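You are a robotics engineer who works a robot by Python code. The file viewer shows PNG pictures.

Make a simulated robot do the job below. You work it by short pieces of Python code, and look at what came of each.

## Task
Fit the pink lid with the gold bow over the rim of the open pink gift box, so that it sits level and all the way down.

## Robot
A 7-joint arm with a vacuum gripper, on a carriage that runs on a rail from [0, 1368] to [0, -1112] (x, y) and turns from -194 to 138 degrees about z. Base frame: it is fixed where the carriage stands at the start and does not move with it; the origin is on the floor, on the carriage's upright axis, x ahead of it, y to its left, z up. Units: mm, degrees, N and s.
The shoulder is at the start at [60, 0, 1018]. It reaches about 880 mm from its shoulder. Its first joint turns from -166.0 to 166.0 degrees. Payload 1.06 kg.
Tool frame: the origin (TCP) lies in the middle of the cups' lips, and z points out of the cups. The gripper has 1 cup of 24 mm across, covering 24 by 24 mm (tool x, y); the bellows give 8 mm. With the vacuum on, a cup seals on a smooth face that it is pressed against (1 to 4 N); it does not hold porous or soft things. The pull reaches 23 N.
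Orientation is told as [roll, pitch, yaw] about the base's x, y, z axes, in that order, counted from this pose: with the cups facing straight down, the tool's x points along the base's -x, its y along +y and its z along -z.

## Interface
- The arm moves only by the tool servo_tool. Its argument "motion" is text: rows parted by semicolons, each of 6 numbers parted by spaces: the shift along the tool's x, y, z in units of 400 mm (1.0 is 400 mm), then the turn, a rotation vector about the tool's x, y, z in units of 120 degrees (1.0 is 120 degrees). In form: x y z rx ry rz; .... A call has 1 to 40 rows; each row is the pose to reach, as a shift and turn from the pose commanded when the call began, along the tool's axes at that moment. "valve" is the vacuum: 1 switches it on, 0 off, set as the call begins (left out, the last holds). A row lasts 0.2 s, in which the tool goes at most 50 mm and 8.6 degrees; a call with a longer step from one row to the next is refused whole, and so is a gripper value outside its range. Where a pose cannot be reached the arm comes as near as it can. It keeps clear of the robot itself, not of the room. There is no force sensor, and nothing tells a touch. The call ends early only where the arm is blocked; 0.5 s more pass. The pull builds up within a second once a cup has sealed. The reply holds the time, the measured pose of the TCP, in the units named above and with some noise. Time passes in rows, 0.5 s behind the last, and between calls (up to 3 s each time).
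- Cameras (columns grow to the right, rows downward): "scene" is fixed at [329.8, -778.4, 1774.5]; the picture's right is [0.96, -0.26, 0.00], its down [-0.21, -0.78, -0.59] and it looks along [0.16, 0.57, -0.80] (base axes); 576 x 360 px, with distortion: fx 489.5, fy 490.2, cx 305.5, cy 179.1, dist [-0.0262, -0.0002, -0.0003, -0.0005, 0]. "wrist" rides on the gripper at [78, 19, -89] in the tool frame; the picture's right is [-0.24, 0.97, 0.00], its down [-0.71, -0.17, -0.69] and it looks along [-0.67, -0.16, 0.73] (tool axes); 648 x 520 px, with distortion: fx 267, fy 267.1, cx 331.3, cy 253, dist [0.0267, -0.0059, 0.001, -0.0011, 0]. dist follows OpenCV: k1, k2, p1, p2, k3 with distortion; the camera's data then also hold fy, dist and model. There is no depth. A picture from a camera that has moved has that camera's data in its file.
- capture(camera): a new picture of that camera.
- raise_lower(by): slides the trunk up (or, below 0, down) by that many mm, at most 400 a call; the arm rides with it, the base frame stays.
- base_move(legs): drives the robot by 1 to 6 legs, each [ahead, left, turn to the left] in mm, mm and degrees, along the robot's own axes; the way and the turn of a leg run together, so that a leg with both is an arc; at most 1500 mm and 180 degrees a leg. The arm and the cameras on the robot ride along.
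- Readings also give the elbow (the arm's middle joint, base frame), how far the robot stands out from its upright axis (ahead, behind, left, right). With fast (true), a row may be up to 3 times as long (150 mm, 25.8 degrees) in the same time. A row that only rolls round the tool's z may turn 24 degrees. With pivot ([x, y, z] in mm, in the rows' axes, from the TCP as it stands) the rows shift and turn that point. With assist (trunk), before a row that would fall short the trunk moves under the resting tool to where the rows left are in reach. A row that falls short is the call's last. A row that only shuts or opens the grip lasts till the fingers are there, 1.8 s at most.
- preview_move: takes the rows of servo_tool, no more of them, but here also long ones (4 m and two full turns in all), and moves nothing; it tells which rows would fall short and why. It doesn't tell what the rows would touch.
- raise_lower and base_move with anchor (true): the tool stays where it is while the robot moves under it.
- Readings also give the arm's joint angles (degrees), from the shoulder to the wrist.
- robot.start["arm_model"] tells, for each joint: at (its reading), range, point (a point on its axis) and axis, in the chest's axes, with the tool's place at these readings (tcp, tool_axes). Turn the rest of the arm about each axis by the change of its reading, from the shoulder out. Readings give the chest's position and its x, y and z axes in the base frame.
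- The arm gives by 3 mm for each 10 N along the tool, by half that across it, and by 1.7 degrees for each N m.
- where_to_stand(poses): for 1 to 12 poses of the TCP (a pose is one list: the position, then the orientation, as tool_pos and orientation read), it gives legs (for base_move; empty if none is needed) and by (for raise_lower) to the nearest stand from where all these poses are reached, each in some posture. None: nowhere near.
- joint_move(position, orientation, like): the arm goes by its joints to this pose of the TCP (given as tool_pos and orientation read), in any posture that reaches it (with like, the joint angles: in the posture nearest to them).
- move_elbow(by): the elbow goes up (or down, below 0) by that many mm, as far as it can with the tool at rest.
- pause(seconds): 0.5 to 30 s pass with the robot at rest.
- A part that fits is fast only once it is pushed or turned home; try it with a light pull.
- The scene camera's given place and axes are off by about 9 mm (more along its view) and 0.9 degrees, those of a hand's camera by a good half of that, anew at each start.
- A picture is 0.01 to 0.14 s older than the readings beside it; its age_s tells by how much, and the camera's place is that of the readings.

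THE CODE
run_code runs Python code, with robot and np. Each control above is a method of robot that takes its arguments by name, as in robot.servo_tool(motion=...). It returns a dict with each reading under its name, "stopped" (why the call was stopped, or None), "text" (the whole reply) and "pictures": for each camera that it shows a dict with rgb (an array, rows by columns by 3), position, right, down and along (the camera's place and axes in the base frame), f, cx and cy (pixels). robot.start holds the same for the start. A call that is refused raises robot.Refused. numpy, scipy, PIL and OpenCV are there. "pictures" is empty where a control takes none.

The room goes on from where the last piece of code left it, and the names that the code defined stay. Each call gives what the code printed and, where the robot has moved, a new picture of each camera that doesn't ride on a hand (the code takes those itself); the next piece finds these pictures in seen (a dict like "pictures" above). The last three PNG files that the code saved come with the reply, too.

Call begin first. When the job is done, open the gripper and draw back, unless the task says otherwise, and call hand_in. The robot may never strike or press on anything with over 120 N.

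Request:
begin()

```text
The code runs in /workdir/runs/start0.
clock: 0.0
tool_pos: [434.8, -140.4, 1057.5]
orientation: [0.0, 0.0, -0.1]
joint angles: [15.3, 4.4, -5.6, 106.7, 0.5, 68.9, -21.1]
elbow: [120.5, -22.2, 1345.3]
trunk travel left (down, up): [-425.0, 165.0]
robot x, y, heading: [-0.9, 3.2, 0.1]
stands out: [483.0, 223.0, 1578.0, 1322.0]
chest position: [0.5, -1.0, 1020.0]
chest axes: [[1.0, 0.0, 0.0], [0.0, 1.0, 0.0], [0.0, 0.0, 1.0]]
at 0 s; pictures: scene
```

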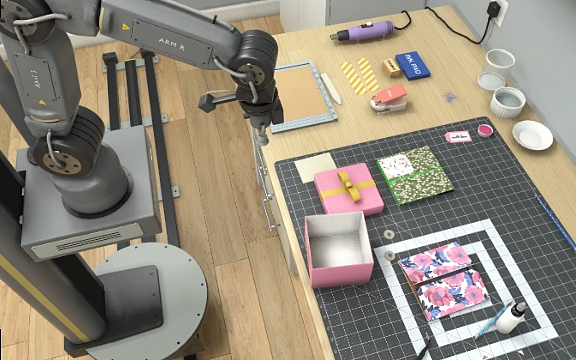

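```python
import json, cv2
from PIL import Image
print({k:(v if k!='pictures' else list(v.keys())) for k,v in robot.start.items()})
r=robot.capture(camera='wrist')
print(r['text'])
w=r['pictures']['wrist']; print({k:v for k,v in w.items() if k!='rgb'})
Image.fromarray(w['rgb']).save('w0.png')
r=robot.capture(camera='scene')
s=r['pictures']['scene']; print({k:v for k,v in s.items() if k!='rgb'})
Image.fromarray(s['rgb']).crop((270,130,450,310)).resize((1080,1080),Image.LANCZOS).save('s0.png')
```

```text
{'stopped': None, 'text': 'clock: 0.0\ntool_pos: [434.8, -140.4, 1057.5]\norientation: [0.0, 0.0, -0.1]\njoint angles: [15.3, 4.4, -5.6, 106.7, 0.5, 68.9, -21.1]\nelbow: [120.5, -22.2, 1345.3]\ntrunk travel left (down, up): [-425.0, 165.0]\nrobot x, y, heading: [-0.9, 3.2, 0.1]\nstands out: [483.0, 223.0, 1578.0, 1322.0]\nchest position: [0.5, -1.0, 1020.0]\nchest axes: [[1.0, 0.0, 0.0], [0.0, 1.0, 0.0], [0.0, 0.0, 1.0]]', 'clock': 0.0, 'tool_pos': [434.8, -140.4, 1057.5], 'orientation': [0.0, 0.0, -0.1], 'joint angles': [15.3, 4.4, -5.6, 106.7, 0.5, 68.9, -21.1], 'elbow': [120.5, -22.2, 1345.3], 'trunk travel left (down, up)': [-425.0, 165.0], 'robot x, y, heading': [-0.9, 3.2, 0.1], 'stands out': [483.0, 223.0, 1578.0, 1322.0], 'chest position': [0.5, -1.0, 1020.0], 'chest axes': [[1.0, 0.0, 0.0], [0.0, 1.0, 0.0], [0.0, 0.0, 1.0]], 'pictures': ['scene', 'wrist'], 'arm_model': {'at': [15.34, 4.38, -5.57, 106.72, 0.46, 68.92, -21.05], 'range': [[-164.0, 164.0], [-84.0, 118.0], [-147.0, 147.0], [2.0, 147.0], [-164.0, 164.0], [-115.0, 115.0], [-172.0, 172.0]], 'point': [[60.0, 0.0, -163.7], [60.0, 0.0, 0.0], [67.3, -2.0, 99.1], [118.8, -19.9, 327.6], [228.2, -61.7, 322.1], [434.1, -140.9, 237.1], [434.1, -140.9, 167.1]], 'axis': [[0.0, 0.0, -1.0], [0.2645, 0.9644, 0.0], [0.0736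, -0.0202, 0.9971], [0.3566, 0.9342, -0.0074], [0.8708, -0.3352, -0.3597], [0.3593, 0.9332, 0.0001], [0.0, 0.0001, -1.0]], 'slides': [False, False, False, False, False, False, False], 'tcp': [434.1, -140.9, 39.1], 'tool_axes': [[-1.0, 0.0, 0.0], [0.0, 1.0, 0.0001], [0.0, 0.0001, -1.0]]}}
taken
{'position': array([ 355.8, -121. , 1147.2]), 'right': array([ 2.345e-01,  9.721e-01, -3.000e-04]), 'down': array([ 0.7077, -0.1705,  0.6856]), 'along': array([ 0.6664, -0.1611, -0.7279]), 'f': 267.0, 'cx': 331.3, 'cy': 253.0, 'fy': 267.1, 'dist': array([ 0.0267, -0.0059,  0.001 , -0.0011,  0.    ]), 'model': 'radial', 'age_s': 0.036}
{'position': array([ 329.8, -778.4, 1774.5]), 'right': array([ 0.9646, -0.2637,  0.    ]), 'down': array([-0.212 , -0.7753, -0.5949]), 'along': array([ 0.1569,  0.5738, -0.8038]), 'f': 489.5, 'cx': 305.5, 'cy': 179.1, 'fy': 490.2, 'dist': array([-0.0262, -0.0002, -0.0003, -0.0005,  0.    ]), 'model': 'radial', 'age_s': 0.087}
at 0 s; pictures: w0.png, s0.png
```

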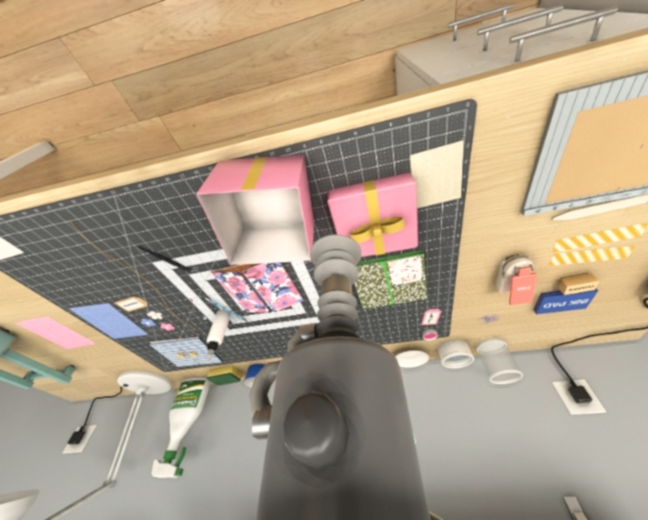

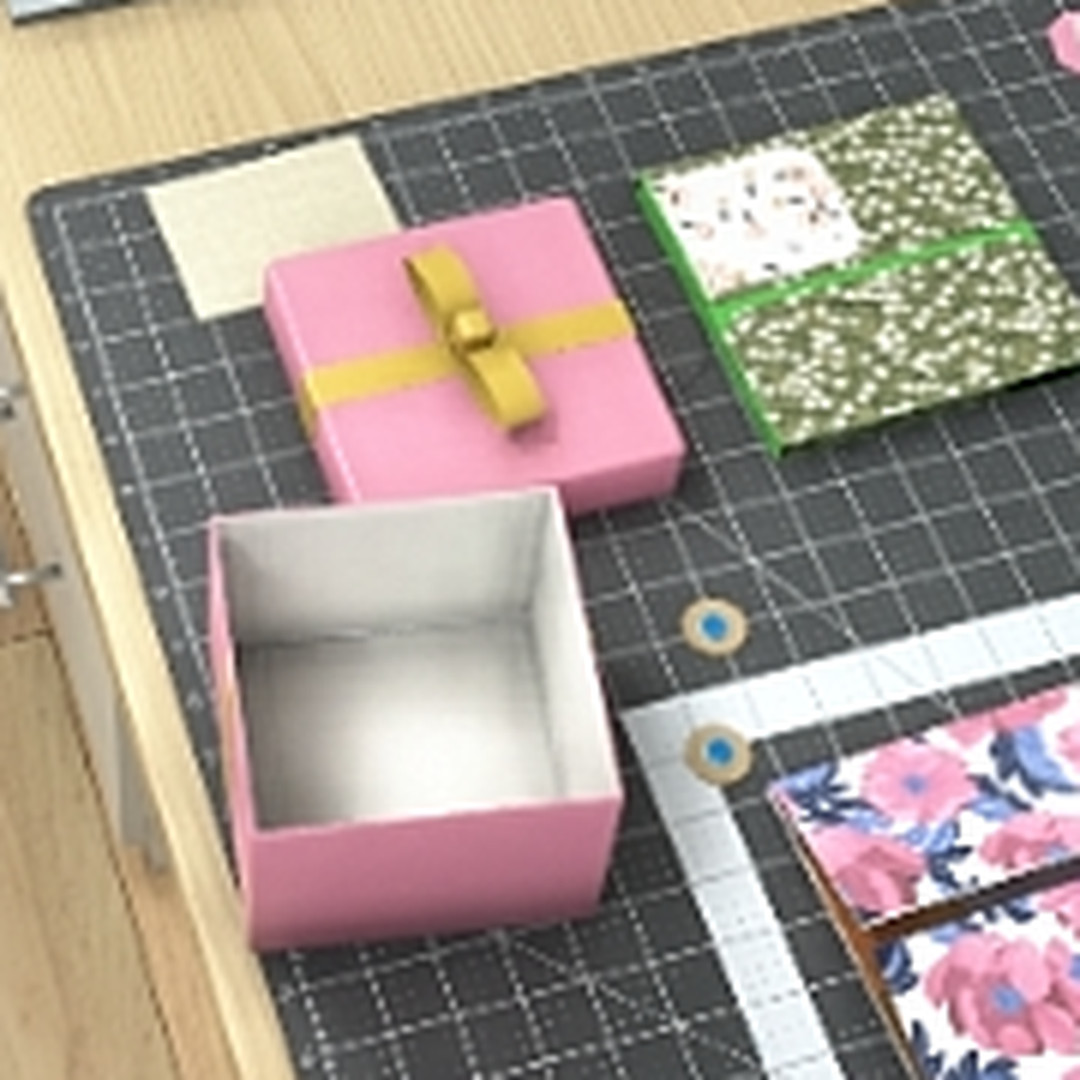

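```python
from scipy.spatial.transform import Rotation as Rot
from scipy.optimize import least_squares
np.set_printoptions(precision=2,suppress=True,linewidth=160)
R0=np.diag([-1.,1,-1])
def ori2R(o): return Rot.from_euler('xyz',o,degrees=True).as_matrix()@R0
def R2ori(R): return Rot.from_matrix(R@R0.T).as_euler('xyz',degrees=True)
def Kof(p): return np.array([[p['f'],0,p['cx']],[0,p['fy'],p['cy']],[0,0,1.]])
def Rc(p):
    M=np.array([p['right'],p['down'],p['along']]).T
    u,_,vt=np.linalg.svd(M); return u@vt
def ray(p,uv):
    n=cv2.undistortPoints(np.array([[uv]],float),Kof(p),np.array(p['dist']))[0,0]
    d=Rc(p)@np.array([n[0],n[1],1]); return np.array(p['position'],float),d/np.linalg.norm(d)
def proj(p,X):
    X=np.atleast_2d(np.array(X,float)); Xc=(X-p['position'])@Rc(p)
    return cv2.projectPoints(Xc,np.zeros(3),np.zeros(3),Kof(p),np.array(p['dist']))[0][:,0]
def atz(p,uv,z):
    o,d=ray(p,uv); return o+d*(z-o[2])/d[2]
def tri(obs):
    A=np.zeros((3,3));b=np.zeros(3)
    for p,uv in obs:
        o,d=ray(p,uv);M=np.eye(3)-np.outer(d,d);A+=M;b+=M@o
    X=np.linalg.solve(A,b)
    return X,[np.linalg.norm(proj(p,X)[0]-uv).round(1) for p,uv in obs]
def crop(p,box,sc,name):
    im=Image.fromarray(p['rgb']).crop(box); im=im.resize((im.width*sc,im.height*sc),Image.BICUBIC); im.save(name)
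crop(w,(180,130,440,290),4,'w0c.png')
S=lambda x,y:(270+x/6-0.5,130+y/6-0.5)
for n,a,b in [('box -x,+y',S(212,522),(304,155)),('box +x,+y',S(555,487),(311,259)),('box -x -y',S(250,835),(198,194)),('box +x,-y',S(620,795),(229,264)),('lid -x+y',S(268,265),(415,180)),('lid +x+y',S(570,198),(418,248)),('mat corner',S(25,192),(477,99))]:
    print(n,tri([(s,a),(w,b)]))
```

```text
box -x,+y (array([ 489.43, -190.18,  804.98]), [np.float64(0.2), np.float64(0.4)])
box +x,+y (array([ 620.88, -225.46,  847.28]), [np.float64(5.5), np.float64(8.0)])
box -x -y (array([ 477.41, -333.55,  840.31]), [np.float64(7.5), np.float64(13.9)])
box +x,-y (array([ 602.22, -354.09,  845.63]), [np.float64(5.9), np.float64(8.1)])
lid -x+y (array([557.21, -54.41, 790.08]), [np.float64(4.7), np.float64(8.4)])
lid +x+y (array([689.04, -55.19, 794.92]), [np.float64(4.7), np.float64(7.1)])
mat corner (array([471.64,  22.92, 775.87]), [np.float64(5.5), np.float64(12.1)])
at 0 s; pictures: w0c.png
```

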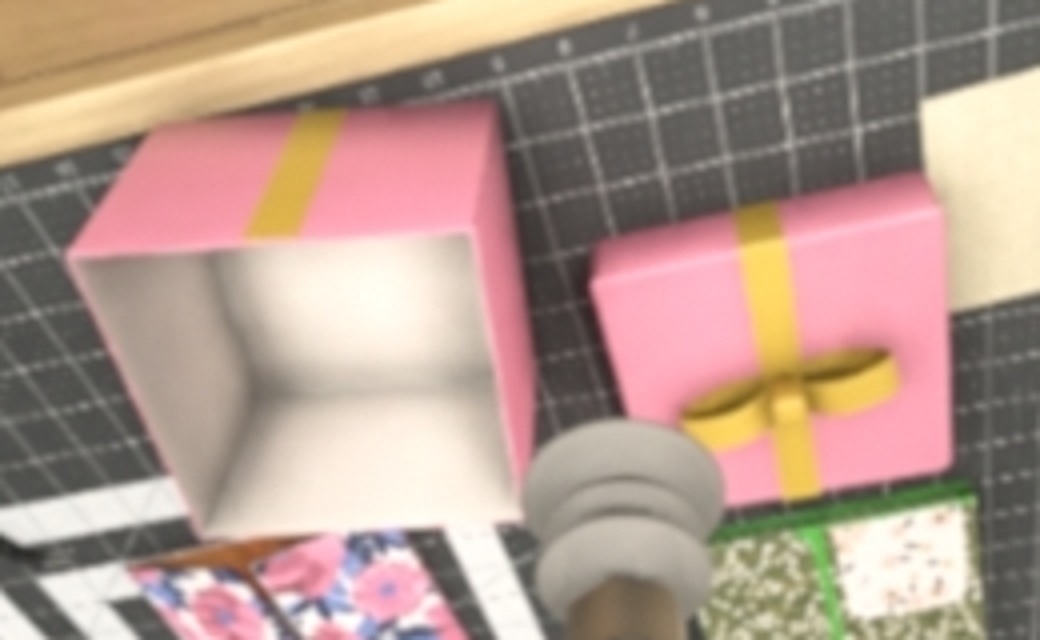

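```python
rs=[robot.pause(seconds=0.5) for i in range(6)]
for r in rs: print(r['tool_pos'],r['orientation'],r['joint angles'],r['chest position'])
for i in range(3):
    r=robot.capture(camera='wrist'); p=r['pictures']['wrist']; print(r.keys(),p['position'],p['along']*100,p['right']*100)
```

```text
[434.8, -140.3, 1057.5] [0.0, 0.0, -0.1] [15.3, 4.4, -5.6, 106.7, 0.5, 68.9, -21.1] [0.5, -1.0, 1020.0]
[434.8, -140.4, 1057.5] [0.0, 0.0, -0.1] [15.3, 4.4, -5.6, 106.7, 0.5, 68.9, -21.1] [0.5, -1.0, 1020.0]
[434.8, -140.4, 1057.5] [0.0, 0.0, -0.1] [15.3, 4.4, -5.6, 106.7, 0.5, 68.9, -21.1] [0.5, -1.0, 1020.0]
[434.8, -140.4, 1057.5] [0.0, 0.0, -0.1] [15.3, 4.4, -5.6, 106.7, 0.5, 68.9, -21.1] [0.5, -1.0, 1020.0]
[434.8, -140.4, 1057.5] [0.0, 0.0, -0.1] [15.3, 4.4, -5.6, 106.7, 0.5, 68.9, -21.1] [0.5, -1.0, 1020.0]
[434.8, -140.4, 1057.5] [0.0, 0.0, -0.1] [15.3, 4.4, -5.6, 106.7, 0.5, 68.9, -21.1] [0.5, -1.0, 1020.0]
dict_keys(['stopped', 'text', 'taken', 'pictures']) [ 355.8 -121.  1147.2] [ 66.64 -16.11 -72.79] [23.45 97.21 -0.03]
dict_keys(['stopped', 'text', 'taken', 'pictures']) [ 355.8 -121.  1147.2] [ 66.64 -16.11 -72.79] [23.45 97.21 -0.03]
dict_keys(['stopped', 'text', 'taken', 'pictures']) [ 355.8 -121.  1147.2] [ 66.64 -16.11 -72.79] [23.45 97.21 -0.03]
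at 3 s; pictures: scene
```

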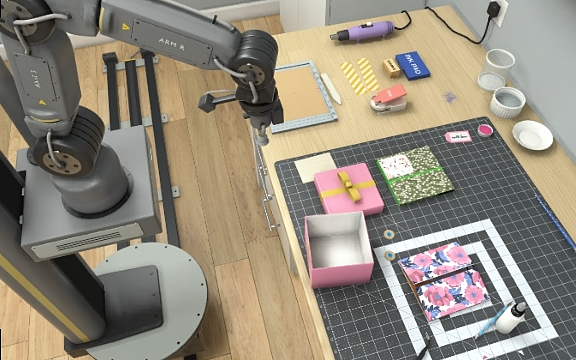

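```python
cmd={'p':np.array(rs[-1]['tool_pos'],float),'R':ori2R(rs[-1]['orientation'])}
last={}
def rows_to(p,R,step=40,astep=7.5,n=None):
    dp=cmd['R'].T@(np.array(p,float)-cmd['p']); rv=Rot.from_matrix(cmd['R'].T@R).as_rotvec(degrees=True)
    if n is None: n=max(1,int(np.ceil(max(np.linalg.norm(dp)/step,np.linalg.norm(rv)/astep))))
    return '; '.join(' '.join('%.6f'%v for v in np.r_[dp*k/n/400,rv*k/n/120]) for k in range(1,n+1))
def goto(p,ori=None,R=None,step=40,astep=7.5,valve=None,n=None,quiet=False):
    if R is None: R=cmd['R'] if ori is None else ori2R(ori)
    kw={} if valve is None else {'valve':valve}
    r=robot.servo_tool(motion=rows_to(p,R,step,astep,n),**kw)
    last['r']=r
    if r['stopped']:
        print('STOPPED',r['text']); cmd['p']=np.array(r['tool_pos'],float); cmd['R']=ori2R(r['orientation'])
    else:
        cmd['p']=np.array(p,float); cmd['R']=R
    if not quiet: print('cmd',np.array(p,float),R2ori(R),'meas',r['tool_pos'],r['orientation'],'J',r['joint angles'])
    return r
views=[]
def snap(name=None,settle=0.5):
    r=robot.pause(seconds=settle)
    p=robot.capture(camera='wrist')['pictures']['wrist']
    p['tp']=np.array(r['tool_pos'],float); p['to']=np.array(r['orientation'],float)
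    views.append(p)
    if name: Image.fromarray(p['rgb']).save(name)
    return p
snap()
r=goto([560,-200,980],[0,0,0]); print(r['text']); print(r['pictures'].keys()); snap('v1.png')
goto([600,-270,940],[0,0,0]); snap('v2.png')
goto([660,-120,920],[0,0,0]); snap('v3.png')
```

```text
cmd [ 560. -200.  980.] [0. 0. 0.] meas [560.0, -201.2, 978.9] [0.1, 0.1, -0.1] J [17.9, 31.7, -5.7, 81.7, 3.3, 66.9, -24.0]
clock: 4.8
tool_pos: [560.0, -201.2, 978.9]
orientation: [0.1, 0.1, -0.1]
joint angles: [17.9, 31.7, -5.7, 81.7, 3.3, 66.9, -24.0]
elbow: [252.1, -65.2, 1283.1]
joints allow a turn about the tool's z of: [230.0, -180.0]
trunk travel left (down, up): [-425.0, 165.0]
robot x, y, heading: [-0.9, 3.2, 0.1]
stands out: [611.0, 223.0, 1578.0, 1322.0]
chest position: [0.1, -0.9, 1020.0]
chest axes: [[1.0, 0.0, 0.0004], [0.0, 1.0, -0.0001], [-0.0004, 0.0001, 1.0]]
dict_keys([])
cmd [ 600. -270.  940.] [0. 0. 0.] meas [599.2, -269.1, 939.5] [0.1, 0.1, -0.1] J [23.4, 46.0, -5.7, 64.1, 4.4, 70.2, -28.8]
cmd [ 660. -120.  920.] [0. 0. 0.] meas [658.9, -120.9, 920.3] [-0.1, 0.1, -0.1] J [8.9, 48.9, -4.4, 62.3, 3.5, 69.0, -13.1]
at 9 s; pictures: scene, v1.png, v2.png, v3.png
```

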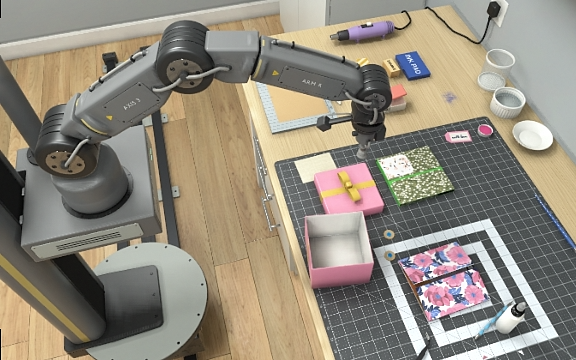

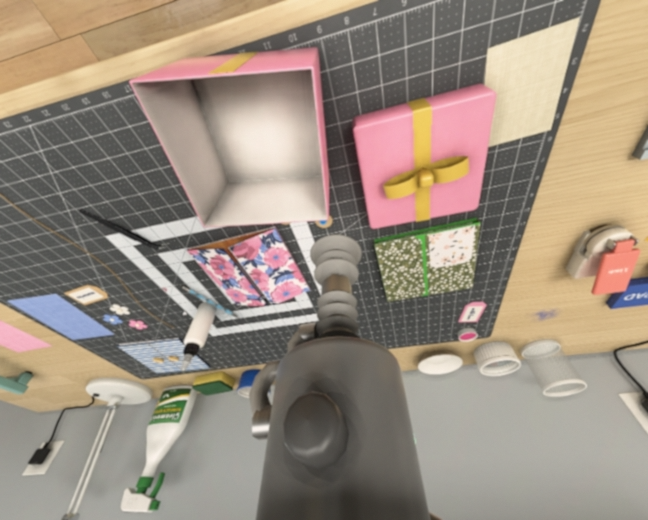

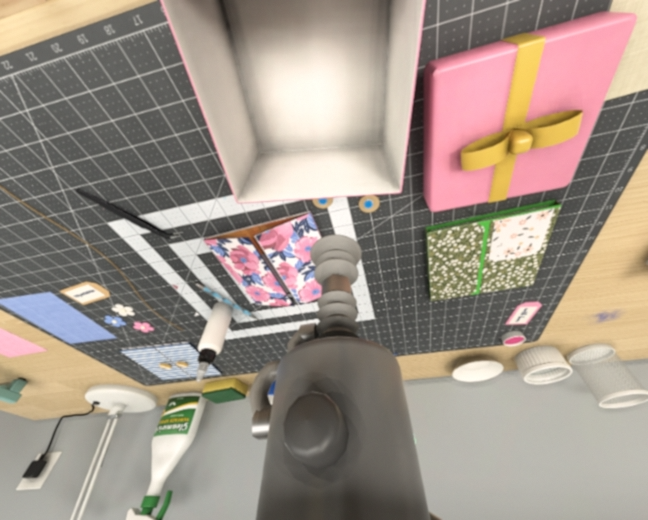

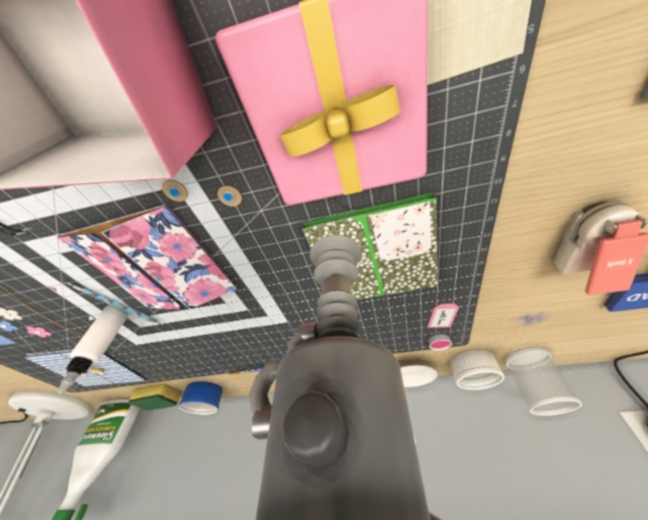

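```python
goto([580,-110,900],[0,0,0]); snap()
goto([520,-260,920],[0,0,0]); snap('v4.png')
goto([550,-300,930],[0,0,60]); snap()
goto([560,-290,940],[0,0,100]); snap('v5.png')
goto([610,-150,920],[0,0,100]); snap()
goto([580,-200,990],[0,0,20]); snap()
goto([600,-100,920],[0,0,-75]); snap()
goto([550,-230,930],[0,0,-80]); snap('v6.png')
```

```text
cmd [ 580. -110.  900.] [0. 0. 0.] meas [579.5, -110.7, 898.3] [0.0, -0.1, -0.1] J [8.7, 36.0, -4.5, 88.8, 3.3, 55.2, -14.2]
cmd [ 520. -260.  920.] [0. 0. 0.] meas [520.0, -259.6, 919.4] [0.1, 0.0, -0.1] J [24.9, 34.0, -6.5, 88.5, 4.4, 57.8, -32.6]
cmd [ 550. -300.  930.] [ 0.  0. 60.] meas [549.7, -300.0, 929.5] [0.0, 0.0, 60.3] J [35.4, 41.0, 6.1, 74.7, -4.4, 64.5, -89.1]
cmd [ 560. -290.  940.] [  0.   0. 100.] meas [559.2, -290.5, 938.7] [0.1, 0.2, 100.2] J [39.0, 41.7, 14.5, 72.8, -10.6, 66.8, -124.0]
cmd [ 610. -150.  920.] [  0.   0. 100.] meas [607.8, -151.1, 918.9] [0.1, 0.1, 100.0] J [25.3, 41.6, 15.6, 76.8, -11.8, 63.2, -108.1]
cmd [ 580. -200.  990.] [ 0.  0. 20.] meas [579.5, -200.7, 988.9] [0.0, 0.0, 19.9] J [20.7, 34.4, -0.6, 75.3, 0.3, 70.3, -41.2]
cmd [ 600. -100.  920.] [  0.   0. -75.] meas [599.0, -99.9, 920.4] [0.0, -0.2, -75.0] J [-1.7, 38.3, -17.9, 83.0, 12.4, 60.6, 56.3]
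cmd [ 550. -230.  930.] [  0.   0. -80.] meas [549.6, -229.0, 929.7] [0.3, 0.1, -80.0] J [11.0, 36.6, -20.5, 84.8, 13.9, 61.1, 45.5]
at 27 s; pictures: scene, v4.png, v5.png, v6.png
```

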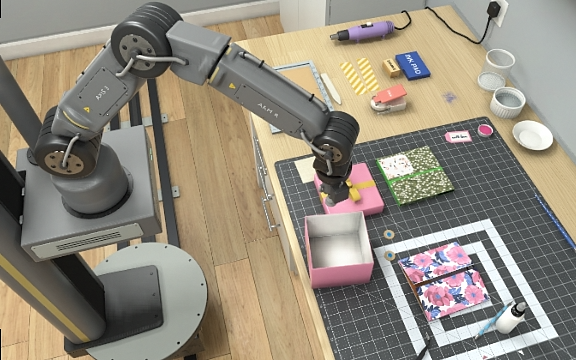

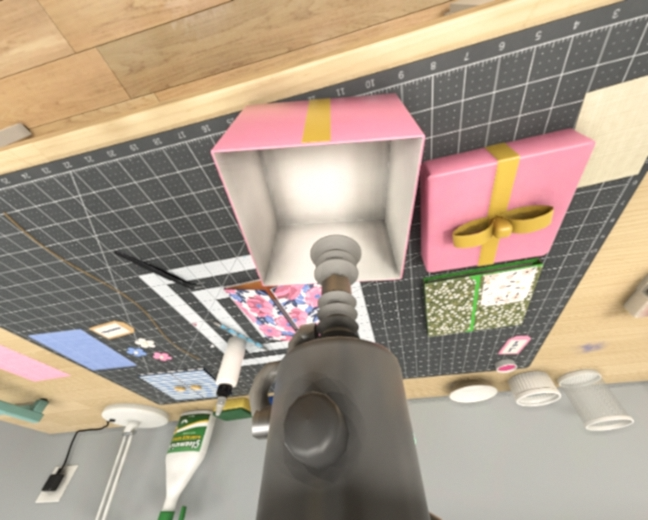

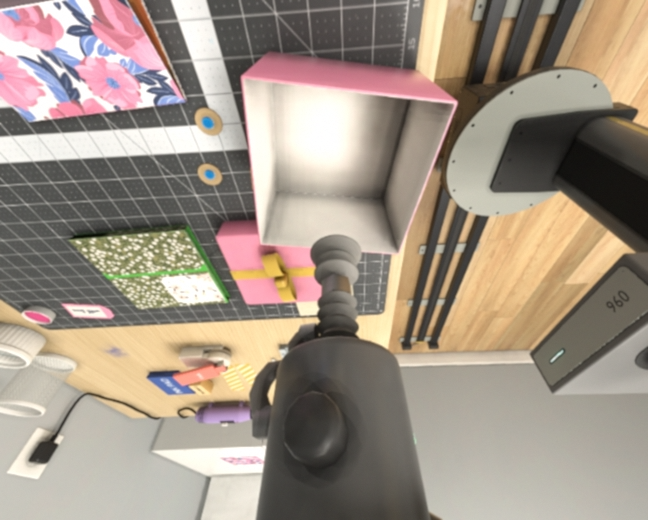

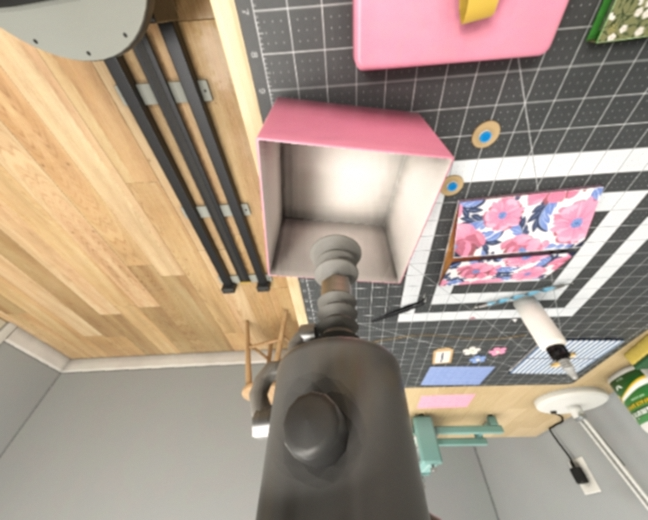

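```python
def ortho(p,z,x0=430,x1=830,y0=-480,y1=80,res=1.0):
    xs=np.arange(x0,x1,res); ys=np.arange(y1,y0,-res)
    XX,YY=np.meshgrid(xs,ys); P=np.c_[XX.ravel(),YY.ravel(),np.full(XX.size,z)]
    Xc=(P-p['position'])@Rc(p); uv=projc(p,Xc)
    bad=(Xc[:,2]<10)|(np.hypot(Xc[:,0],Xc[:,1])>1.8*Xc[:,2]); uv[bad]=-10
    return cv2.remap(p['rgb'],uv[:,0].reshape(XX.shape).astype('f4'),uv[:,1].reshape(XX.shape).astype('f4'),cv2.INTER_CUBIC)
def projc(p,Xc):
    x=Xc[:,0]/Xc[:,2];y=Xc[:,1]/Xc[:,2];k1,k2,p1,p2,k3=p['dist'];r2=x*x+y*y
    f=1+k1*r2+k2*r2*r2+k3*r2**3
    xd=x*f+2*p1*x*y+p2*(r2+2*x*x); yd=y*f+p1*(r2+2*y*y)+2*p2*x*y
    return np.c_[p['f']*xd+p['cx'],p['fy']*yd+p['cy']]
def proj(p,X):
    X=np.atleast_2d(np.array(X,float)); return projc(p,(X-p['position'])@Rc(p))
print(len(views))
# button positions as a first check
print(tri([(views[2],(368,204)),(views[3],(229,196))]))
print(tri([(views[3],(229,196)),(views[7],(210,174)),(views[11],(486,135))]))
print(tri([(views[3],(175,190)),(views[7],(208,122)),(views[11],(453,186))]))
ims=[ortho(v,765) for v in views]
Image.fromarray(np.vstack([np.hstack(ims[0:4]),np.hstack(ims[4:8]),np.hstack(ims[8:12])])).save('o.png')
```

```text
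12
(array([ 706.89, -247.18,  748.2 ]), [np.float64(0.2), np.float64(0.2)])
(array([ 694.94, -244.23,  760.32]), [np.float64(7.7), np.float64(3.7), np.float64(8.0)])
(array([ 676.89, -295.4 ,  760.17]), [np.float64(7.7), np.float64(4.0), np.float64(5.9)])
at 27 s; pictures: o.png
```

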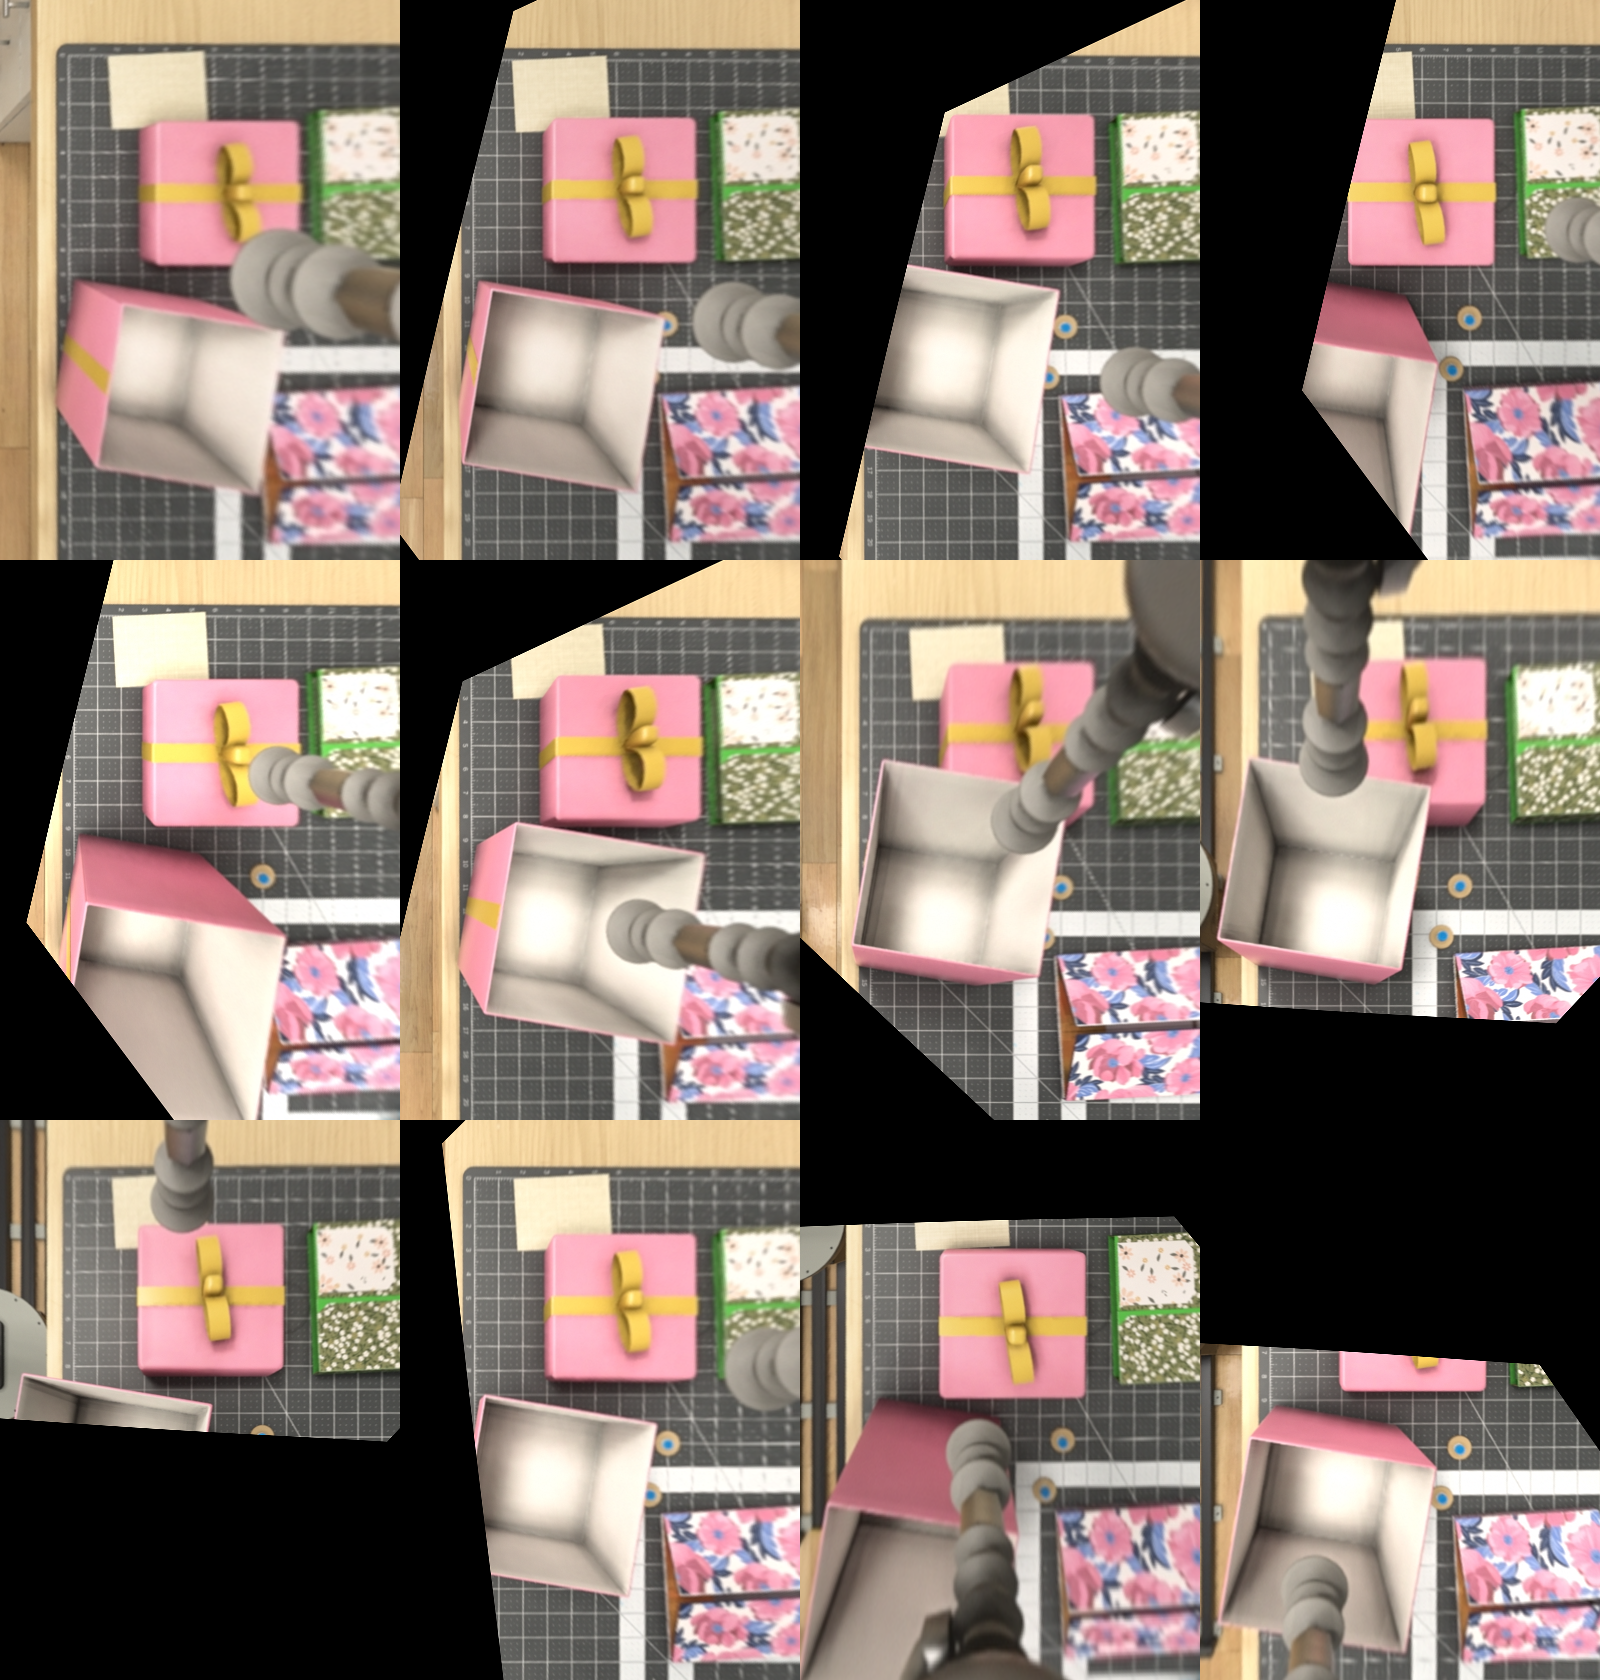

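```python
def o2px(i,u,v):
    u=u%400; v=v%560
    return proj(views[i],[430+u,80-v,765])[0]
man={
'A':{1:(667,324),2:(1065,327),3:(1469,318),4:(263,877),6:(1061,887),7:(1460,886),9:(667,1444),10:(1063,1441),11:(1460,1448)},
'B':{3:(1451,369),7:(1441,937),10:(1044,1490),11:(1442,1498),9:(650,1495)},
'pbl':{0:(112,129),1:(515,132),4:(116,687),5:(514,699),6:(913,701),8:(115,1249),9:(517,1250),10:(918,1250)},
'ptr':{0:(204,52),1:(606,56),4:(205,613),5:(603,625),6:(1003,626),7:(1402,622),9:(608,1175)},
'b++':{0:(283,331),1:(664,317),2:(1059,291),3:(1436,362),4:(285,937),5:(704,854),7:(1430,786),8:(212,1405),9:(657,1423),11:(1436,1467)},
'b-+':{0:(123,304),1:(491,289),4:(87,904),5:(517,823),6:(883,760),7:(1251,758),8:(22,1374),9:(483,1395),10:(829,1503),11:(1252,1438)},
'b--':{0:(98,467),1:(464,461),5:(486,1013),6:(853,946),7:(1218,938),11:(1220,1622)},
'b+-':{1:(637,492),2:(1030,473),5:(675,1045),6:(1039,977),7:(1403,968),9:(629,1597),11:(1406,1652)},
}
obs=[(k,i,o2px(i,*uv)) for k,d in man.items() for i,uv in d.items()]
names=list(man)
def corr(p,h):
    # h: rotvec(deg) and shift(mm) in camera frame
    R=Rc(p); R2=R@Rot.from_rotvec(h[:3],degrees=True).as_matrix()
    q=dict(p); q['position']=p['position']+R@h[3:6]; q['right'],q['down'],q['along']=R2.T
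    return q
X0=np.array([tri([(views[i],uv) for kk,i,uv in obs if kk==k])[0] for k in names])
def res(x):
    vs=[corr(v,x[:6]) for v in views]; X=x[6:].reshape(-1,3)
    return np.r_[np.concatenate([proj(vs[i],X[names.index(k)])[0]-uv for k,i,uv in obs]),x[3:6]/6]
sol=least_squares(res,np.r_[np.zeros(6),X0.ravel()],loss='soft_l1')
h=sol.x[:6];print(h,np.std(sol.fun))
for k,X in zip(names,sol.x[6:].reshape(-1,3)): print(k,X)
vs=[corr(v,h) for v in views]
zt=sol.x[6:].reshape(-1,3)[2:4,2].mean()
ims=[ortho(v,zt) for v in vs]
Image.fromarray(np.median(np.array([np.where(i.sum(2,keepdims=True)>0,i,np.nan) for i in ims]),0).astype('u1') if False else np.nan_to_num(np.nanmedian(np.array([np.where(i.sum(2,keepdims=True)>0,i,np.nan) for i in ims]),0)).astype('u1')).resize((800,1120)).save('o.png')
```

```text
[-0.06  0.31 -0.03 -2.68 -4.75 -7.42] 0.829617395776798
A [ 698.58 -246.22  751.31]
B [ 679.5  -300.2   750.89]
pbl [541.43 -43.8  748.87]
ptr [638.09  37.97 748.03]
b++ [ 629.98 -221.79  846.96]
b-+ [ 502.76 -201.56  846.85]
b-- [ 482.24 -328.99  847.21]
b+- [ 609.93 -349.8   847.2 ]
at 27 s; pictures: o.png
```

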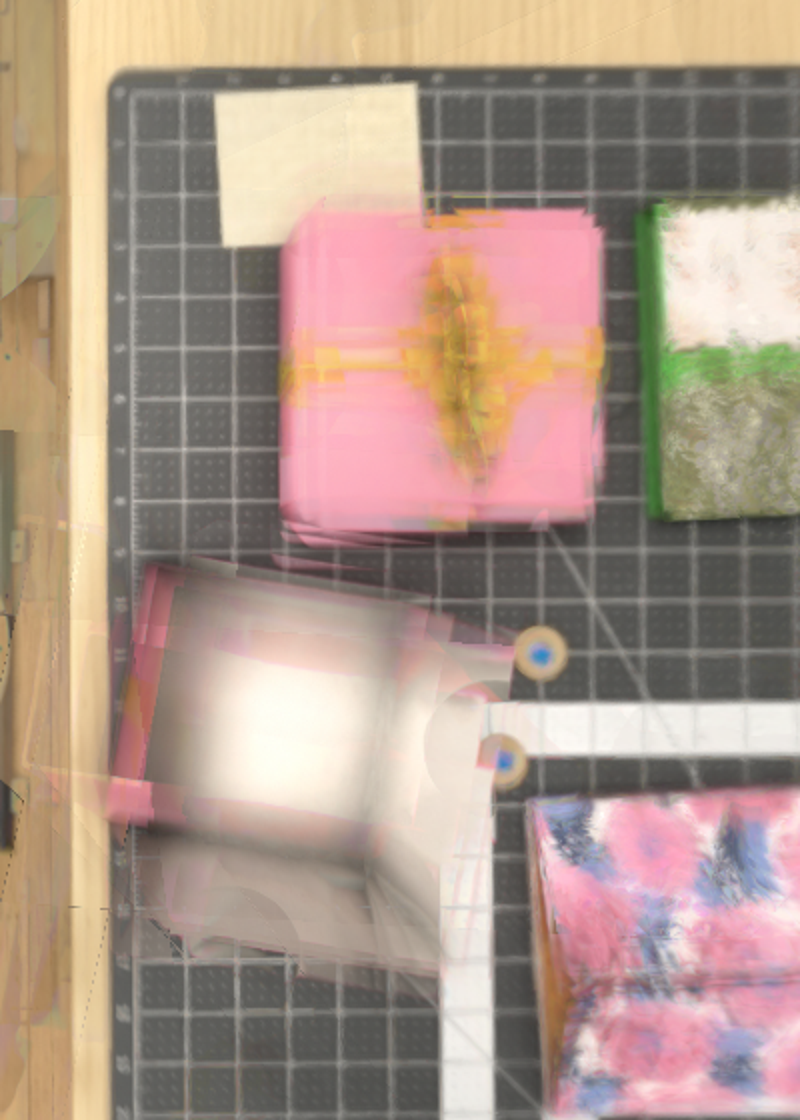

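```python
goto([580,-200,970],[0,0,0])
goto([620,-230,960],[0,-22,0]); snap('v4.png')
goto([540,-230,930],[0,18,0]); snap('v5.png')
goto([590,-170,950],[20,0,0]); snap('v6.png')
goto([590,-250,950],[-20,0,0]); snap()
goto([590,-200,960],[0,0,0]); snap()
```

```text
cmd [ 580. -200.  970.] [0. 0. 0.] meas [578.9, -200.9, 969.0] [0.1, -0.1, 0.3] J [18.7, 35.3, -3.7, 77.3, 2.4, 67.3, -23.0]
cmd [ 620. -230.  960.] [  0. -22.   0.] meas [621.3, -230.2, 959.3] [-0.4, -21.9, 0.2] J [26.3, 33.4, 1.5, 84.7, 12.1, 42.4, -32.9]
cmd [ 540. -230.  930.] [ 0. 18.  0.] meas [538.7, -231.6, 929.8] [-0.1, 18.0, 0.0] J [18.9, 44.1, -6.9, 71.1, -2.7, 81.4, -23.8]
cmd [ 590. -170.  950.] [20.  0.  0.] meas [589.8, -169.4, 949.6] [20.1, 0.2, 0.2] J [26.1, 41.7, 3.2, 71.9, 16.7, 75.5, -29.3]
cmd [ 590. -250.  950.] [-20.   0.   0.] meas [589.3, -250.2, 950.2] [-20.0, -0.3, 0.2] J [10.2, 38.3, -13.4, 78.7, -12.4, 57.0, -14.2]
cmd [ 590. -200.  960.] [0. 0. 0.] meas [588.0, -200.3, 960.3] [-0.1, -0.3, 0.1] J [17.9, 37.3, -4.3, 75.6, 2.9, 66.9, -22.6]
at 39 s; pictures: scene, v4.png, v5.png, v6.png
```

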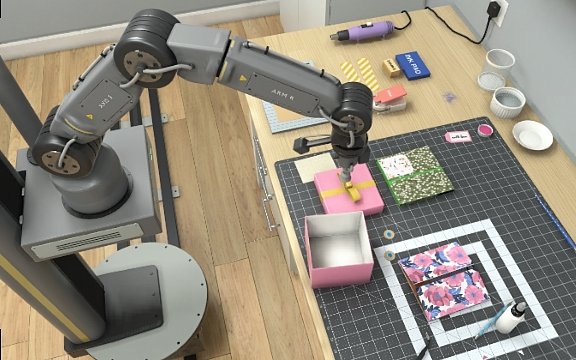

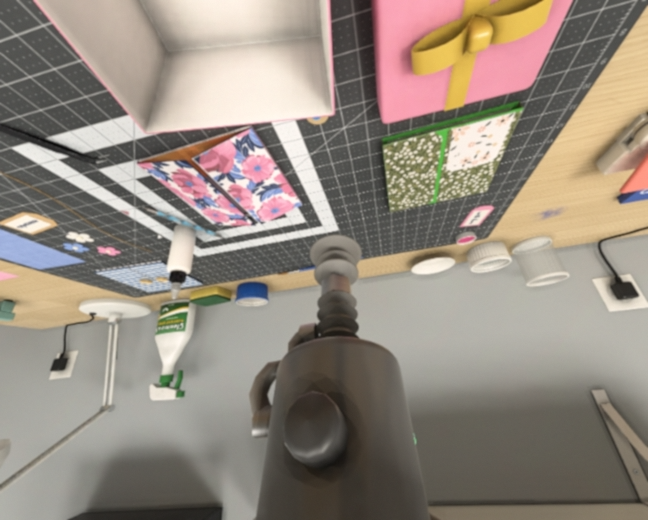

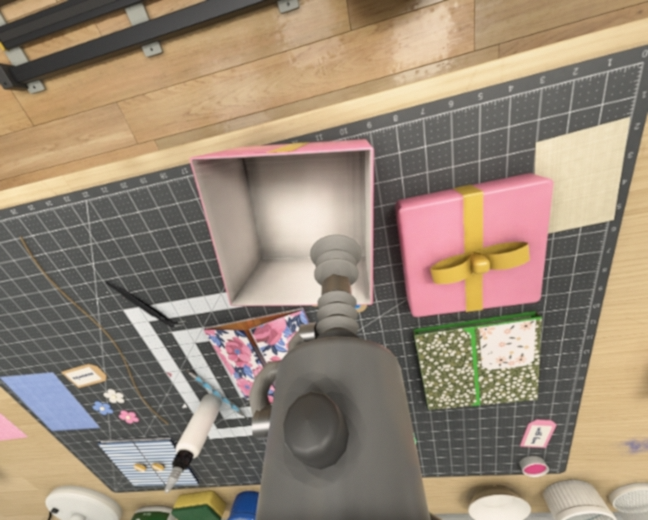

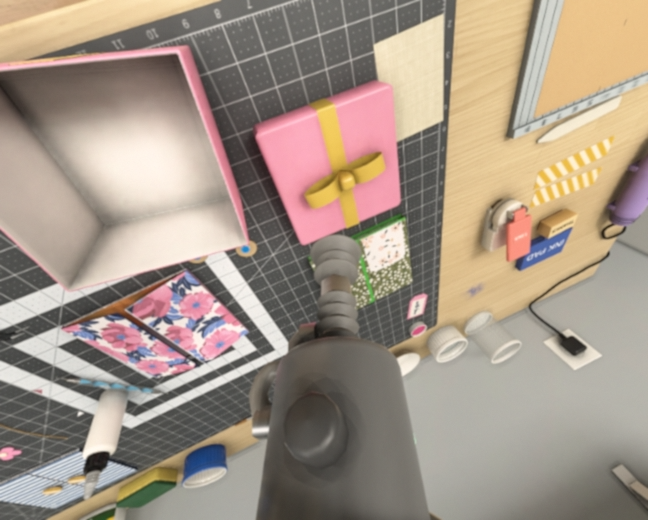

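```python
from scipy.ndimage import map_coordinates, gaussian_filter
# grid: origin, angle, spacing, z
G=np.array([430+132/2,80-93/2,0.3,25.55,748.5])
def gpt(G,ij):
    ij=np.atleast_2d(ij).astype(float); a=np.radians(G[2]); c,s_=np.cos(a),np.sin(a)
    x=ij[:,0]*G[3]; y=-ij[:,1]*G[3]
    return np.c_[G[0]+c*x-s_*y,G[1]+s_*x+c*y,np.full(len(x),G[4])]
def detect(p,G,sr=5,thr=0.7,maxd=520):
    g=p['rgb'].astype('f4'); gray=g.mean(2); sat=g.max(2)-g.min(2)
    out=[]; rs_=0.5; hw=7; n=int((hw+sr)/rs_); t=np.arange(-n,n+1)*rs_
    XX,YY=np.meshgrid(t,t); m=int(hw/rs_); tt=np.arange(-m,m+1)*rs_
    for i in range(1,20):
        for j in range(1,26):
            C=gpt(G,[i,j])[0]; Xc=(C-p['position'])@Rc(p)
            if Xc[2]<50 or np.linalg.norm(Xc)>maxd: continue
            uv=proj(p,C)[0]
            if not(8<uv[0]<640 and 8<uv[1]<512) or np.hypot(*Xc[:2])>1.7*Xc[2]: continue
            P=np.c_[C[0]+XX.ravel(),C[1]+YY.ravel(),np.full(XX.size,C[2])]; U=proj(p,P)
            if U.min()<1 or U[:,0].max()>646 or U[:,1].max()>518: continue
            pa=map_coordinates(gray,[U[:,1],U[:,0]],order=1).reshape(XX.shape).astype('f4')
            sa=map_coordinates(sat,[U[:,1],U[:,0]],order=1).reshape(XX.shape)
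            c=slice(n-m-2,n+m+3)
            if sa[c,c].max()>35 or pa[c,c].max()>215 or np.median(pa)>130: continue
            J=np.array([proj(p,C+[1,0,0])[0]-uv,proj(p,C+[0,1,0])[0]-uv]).T; Ji=np.linalg.inv(J)
            sx=np.hypot(0.4,0.9*np.linalg.norm(Ji[0])); sy=np.hypot(0.4,0.9*np.linalg.norm(Ji[1]))
            if max(sx,sy)>3: continue
            T=(np.exp(-tt[None,:]**2/2/sx**2)/sx+np.exp(-tt[:,None]**2/2/sy**2)/sy).astype('f4')
            cc=cv2.matchTemplate(pa,T,cv2.TM_CCOEFF_NORMED); a,b=np.unravel_index(cc.argmax(),cc.shape)
            if cc[a,b]<thr or min(a,b)==0 or max(a,b)==cc.shape[0]-1: continue
            da=0.5*(cc[a-1,b]-cc[a+1,b])/(cc[a-1,b]-2*cc[a,b]+cc[a+1,b]); db=0.5*(cc[a,b-1]-cc[a,b+1])/(cc[a,b-1]-2*cc[a,b]+cc[a,b+1])
            q=C+[(b+db)*rs_-sr,(a+da)*rs_-sr,0]
            out.append((i,j,*proj(p,q)[0]))
    return np.array(out).reshape(-1,4)
for it in range(2):
    vs=[corr(v,h) for v in views]
    D=[detect(v,G,sr=6 if it==0 else 3,thr=0.8) for v in vs]
    print([len(d) for d in D])
    def res(x):
        return np.concatenate([(proj(corr(v,x[:6]),gpt(x[6:11],d[:,:2]))-d[:,2:]).ravel() for v,d in zip(views,D) if len(d)])
    sol=least_squares(res,np.r_[h,G],loss='soft_l1',f_scale=0.5)
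    h=sol.x[:6];G=sol.x[6:11];print(h,G,np.std(sol.fun),np.median(abs(sol.fun)))
def pnp(p,d,G):
    f=lambda x:(proj(corr(p,x),gpt(G,d[:,:2]))-d[:,2:]).ravel()
    so=least_squares(f,np.zeros(6),loss='soft_l1',f_scale=0.3); return corr(p,so.x),so
for i,(v,d) in enumerate(zip(views,D)):
    if len(d)>10:
        p=corr(v,h); q,so=pnp(p,d,G); print(i,len(d),'dpos',q['position']-p['position'],'drot',Rc(p)@so.x[:3],'rms %.2f'%np.std(so.fun))
```

```text
[16, 58, 74, 59, 37, 70, 44, 39, 47, 52, 44, 24, 39, 67, 45, 65, 57]
[-0.03  0.45  0.01 -3.22 -3.76 -8.49] [494.42  33.66   0.3   25.46 750.68] 0.5255487948261023 0.3651003648038369
[15, 60, 71, 58, 36, 70, 46, 39, 50, 53, 47, 24, 39, 69, 45, 64, 58]
[-0.03  0.46  0.01 -3.25 -3.81 -8.44] [494.4   33.61   0.3   25.46 750.66] 0.5222746818626497 0.35809593806858686
0 15 dpos [-2.59  2.38 -1.41] drot [-0.3  -0.19 -0.18] rms 0.09
1 60 dpos [-0.65  0.17 -0.6 ] drot [-0.04 -0.13 -0.05] rms 0.10
2 71 dpos [-0.36  0.08  0.2 ] drot [-0.05 -0.17 -0.12] rms 0.14
3 58 dpos [-0.93 -0.64 -1.28] drot [ 0.06 -0.16  0.05] rms 0.21
4 36 dpos [-0.69 -0.25 -0.97] drot [-0.06 -0.17  0.04] rms 0.15
5 70 dpos [-1.29  0.59 -0.64] drot [-0.01 -0.12 -0.02] rms 0.14
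6 46 dpos [ 0.02 -0.37 -0.25] drot [ 0.12 -0.12  0.12] rms 0.13
7 39 dpos [0.08 0.34 0.02] drot [ 0.02 -0.04  0.  ] rms 0.13
8 50 dpos [-0.42 -0.49  0.88] drot [ 0.03  0.05 -0.02] rms 0.15
9 53 dpos [-1.25  0.27 -1.44] drot [ 0.01 -0.15  0.01] rms 0.15
10 47 dpos [ 0.11  1.18 -0.48] drot [-0.1   0.04  0.03] rms 0.15
11 24 dpos [-0.17 -0.06 -0.63] drot [-0.12 -0.13  0.03] rms 0.18
12 39 dpos [-0.66  1.49 -0.11] drot [-0.08 -0.22  0.01] rms 0.12
13 69 dpos [-0.28  0.7  -1.86] drot [-0.19 -0.13  0.01] rms 0.11
14 45 dpos [-0.24 -0.26 -0.15] drot [-0.05 -0.09 -0.04] rms 0.11
15 64 dpos [-1.46 -0.84 -1.14] drot [ 0.04 -0.25 -0.04] rms 0.18
16 58 dpos [-0.61  0.34 -0.17] drot [-0.03 -0.16  0.02] rms 0.11
at 39 s; pictures: none, as the robot has not moved
```

```python
def toW(p,tl):
    # base-frame camera -> mat-levelled frame (tilt about the working point)
    Rt=Rot.from_rotvec([tl[0],tl[1],0],degrees=True).as_matrix(); c=np.array([580,-220,800.])
    q=dict(p); q['position']=c+Rt@(p['position']-c); q['right'],q['down'],q['along']=(Rt@Rc(p)).T
    return q
for fix in (False,True):
    def res(x):
        g=x[6:11].copy()
        if fix: g[3]=25.4
        return np.concatenate([(proj(toW(corr(v,x[:6]),x[11:13]),gpt(g,d[:,:2]))-d[:,2:]).ravel() for v,d in zip(views,D) if len(d)])
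    sol=least_squares(res,np.r_[h,G,0,0],loss='soft_l1',f_scale=0.5)
    print(sol.x,np.std(sol.fun))
h=sol.x[:6];G=sol.x[6:11].copy();G[3]=25.4;tl=sol.x[11:13]
W=[]
for i,(v,d) in enumerate(zip(views,D)):
    p=toW(corr(v,h),tl); q,so=pnp(p,d,G); W.append(q); print(i,len(d),'dpos',q['position']-p['position'],'drot',Rc(p)@so.x[:3],'rms %.2f'%np.std(so.fun))
for k in names: print(k,tri([(W[i],uv) for kk,i,uv in obs if kk==k])[0])
crop(views[4],(200,20,480,300),4,'a.png'); crop(views[5],(200,80,440,300),4,'b.png'); crop(views[8],(200,20,520,300),4,'c.png')
```

```text
[  0.06   0.45   0.02  -3.17  -3.21  -8.24 494.72  33.6    0.29  25.46 751.04  -0.05  -0.17] 0.5083896107583418
[    0.06     0.45     0.01    -3.18    -3.04    -8.13   494.87    33.09     0.3  -2900.04   751.71    -0.03    -0.17] 0.5146192868405787
0 15 dpos [-1.49  2.13 -0.82] drot [-0.29 -0.1  -0.19] rms 0.09
1 60 dpos [-0.09  0.1  -0.24] drot [-0.02 -0.05 -0.05] rms 0.10
2 71 dpos [-0.01  0.19  0.49] drot [-0.03 -0.08 -0.12] rms 0.14
3 58 dpos [-0.76 -0.86 -1.03] drot [ 0.08 -0.08  0.05] rms 0.21
4 36 dpos [-0.4  -0.47 -0.43] drot [-0.04 -0.09  0.04] rms 0.15
5 70 dpos [-0.81  0.7  -0.06] drot [ 0.01 -0.04 -0.02] rms 0.14
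6 46 dpos [ 0.67 -0.7   0.06] drot [ 0.22 -0.01  0.12] rms 0.13
7 39 dpos [ 1.1  -0.13  0.1 ] drot [0.15 0.13 0.  ] rms 0.13
8 50 dpos [ 0.43 -1.28  0.94] drot [ 0.15  0.22 -0.02] rms 0.15
9 53 dpos [-0.69  0.01 -1.18] drot [ 0.05 -0.07  0.01] rms 0.15
10 47 dpos [ 0.9   1.39 -0.25] drot [-0.16  0.2   0.03] rms 0.15
11 24 dpos [ 0.81  0.46 -0.37] drot [-0.17  0.04  0.03] rms 0.18
12 39 dpos [-0.18  1.52  0.01] drot [-0.06 -0.14  0.  ] rms 0.12
13 69 dpos [ 0.12  0.72 -1.24] drot [-0.17 -0.04  0.01] rms 0.11
14 45 dpos [ 0.17 -0.21  0.24] drot [-0.03  0.   -0.07] rms 0.11
15 64 dpos [-1.08 -0.95 -0.81] drot [ 0.05 -0.16 -0.01] rms 0.18
16 58 dpos [-0.16  0.29  0.14] drot [-0.01 -0.08  0.02] rms 0.11
A [ 698.55 -245.76  753.81]
B [ 679.72 -299.49  753.02]
pbl [541.18 -43.75 751.23]
ptr [636.67  36.51 752.1 ]
b++ [ 629.77 -221.66  848.82]
b-+ [ 502.74 -201.36  848.51]
b-- [ 482.55 -328.63  848.5 ]
b+- [ 610.23 -349.49  848.65]
at 39 s; pictures: a.png, b.png, c.png
```

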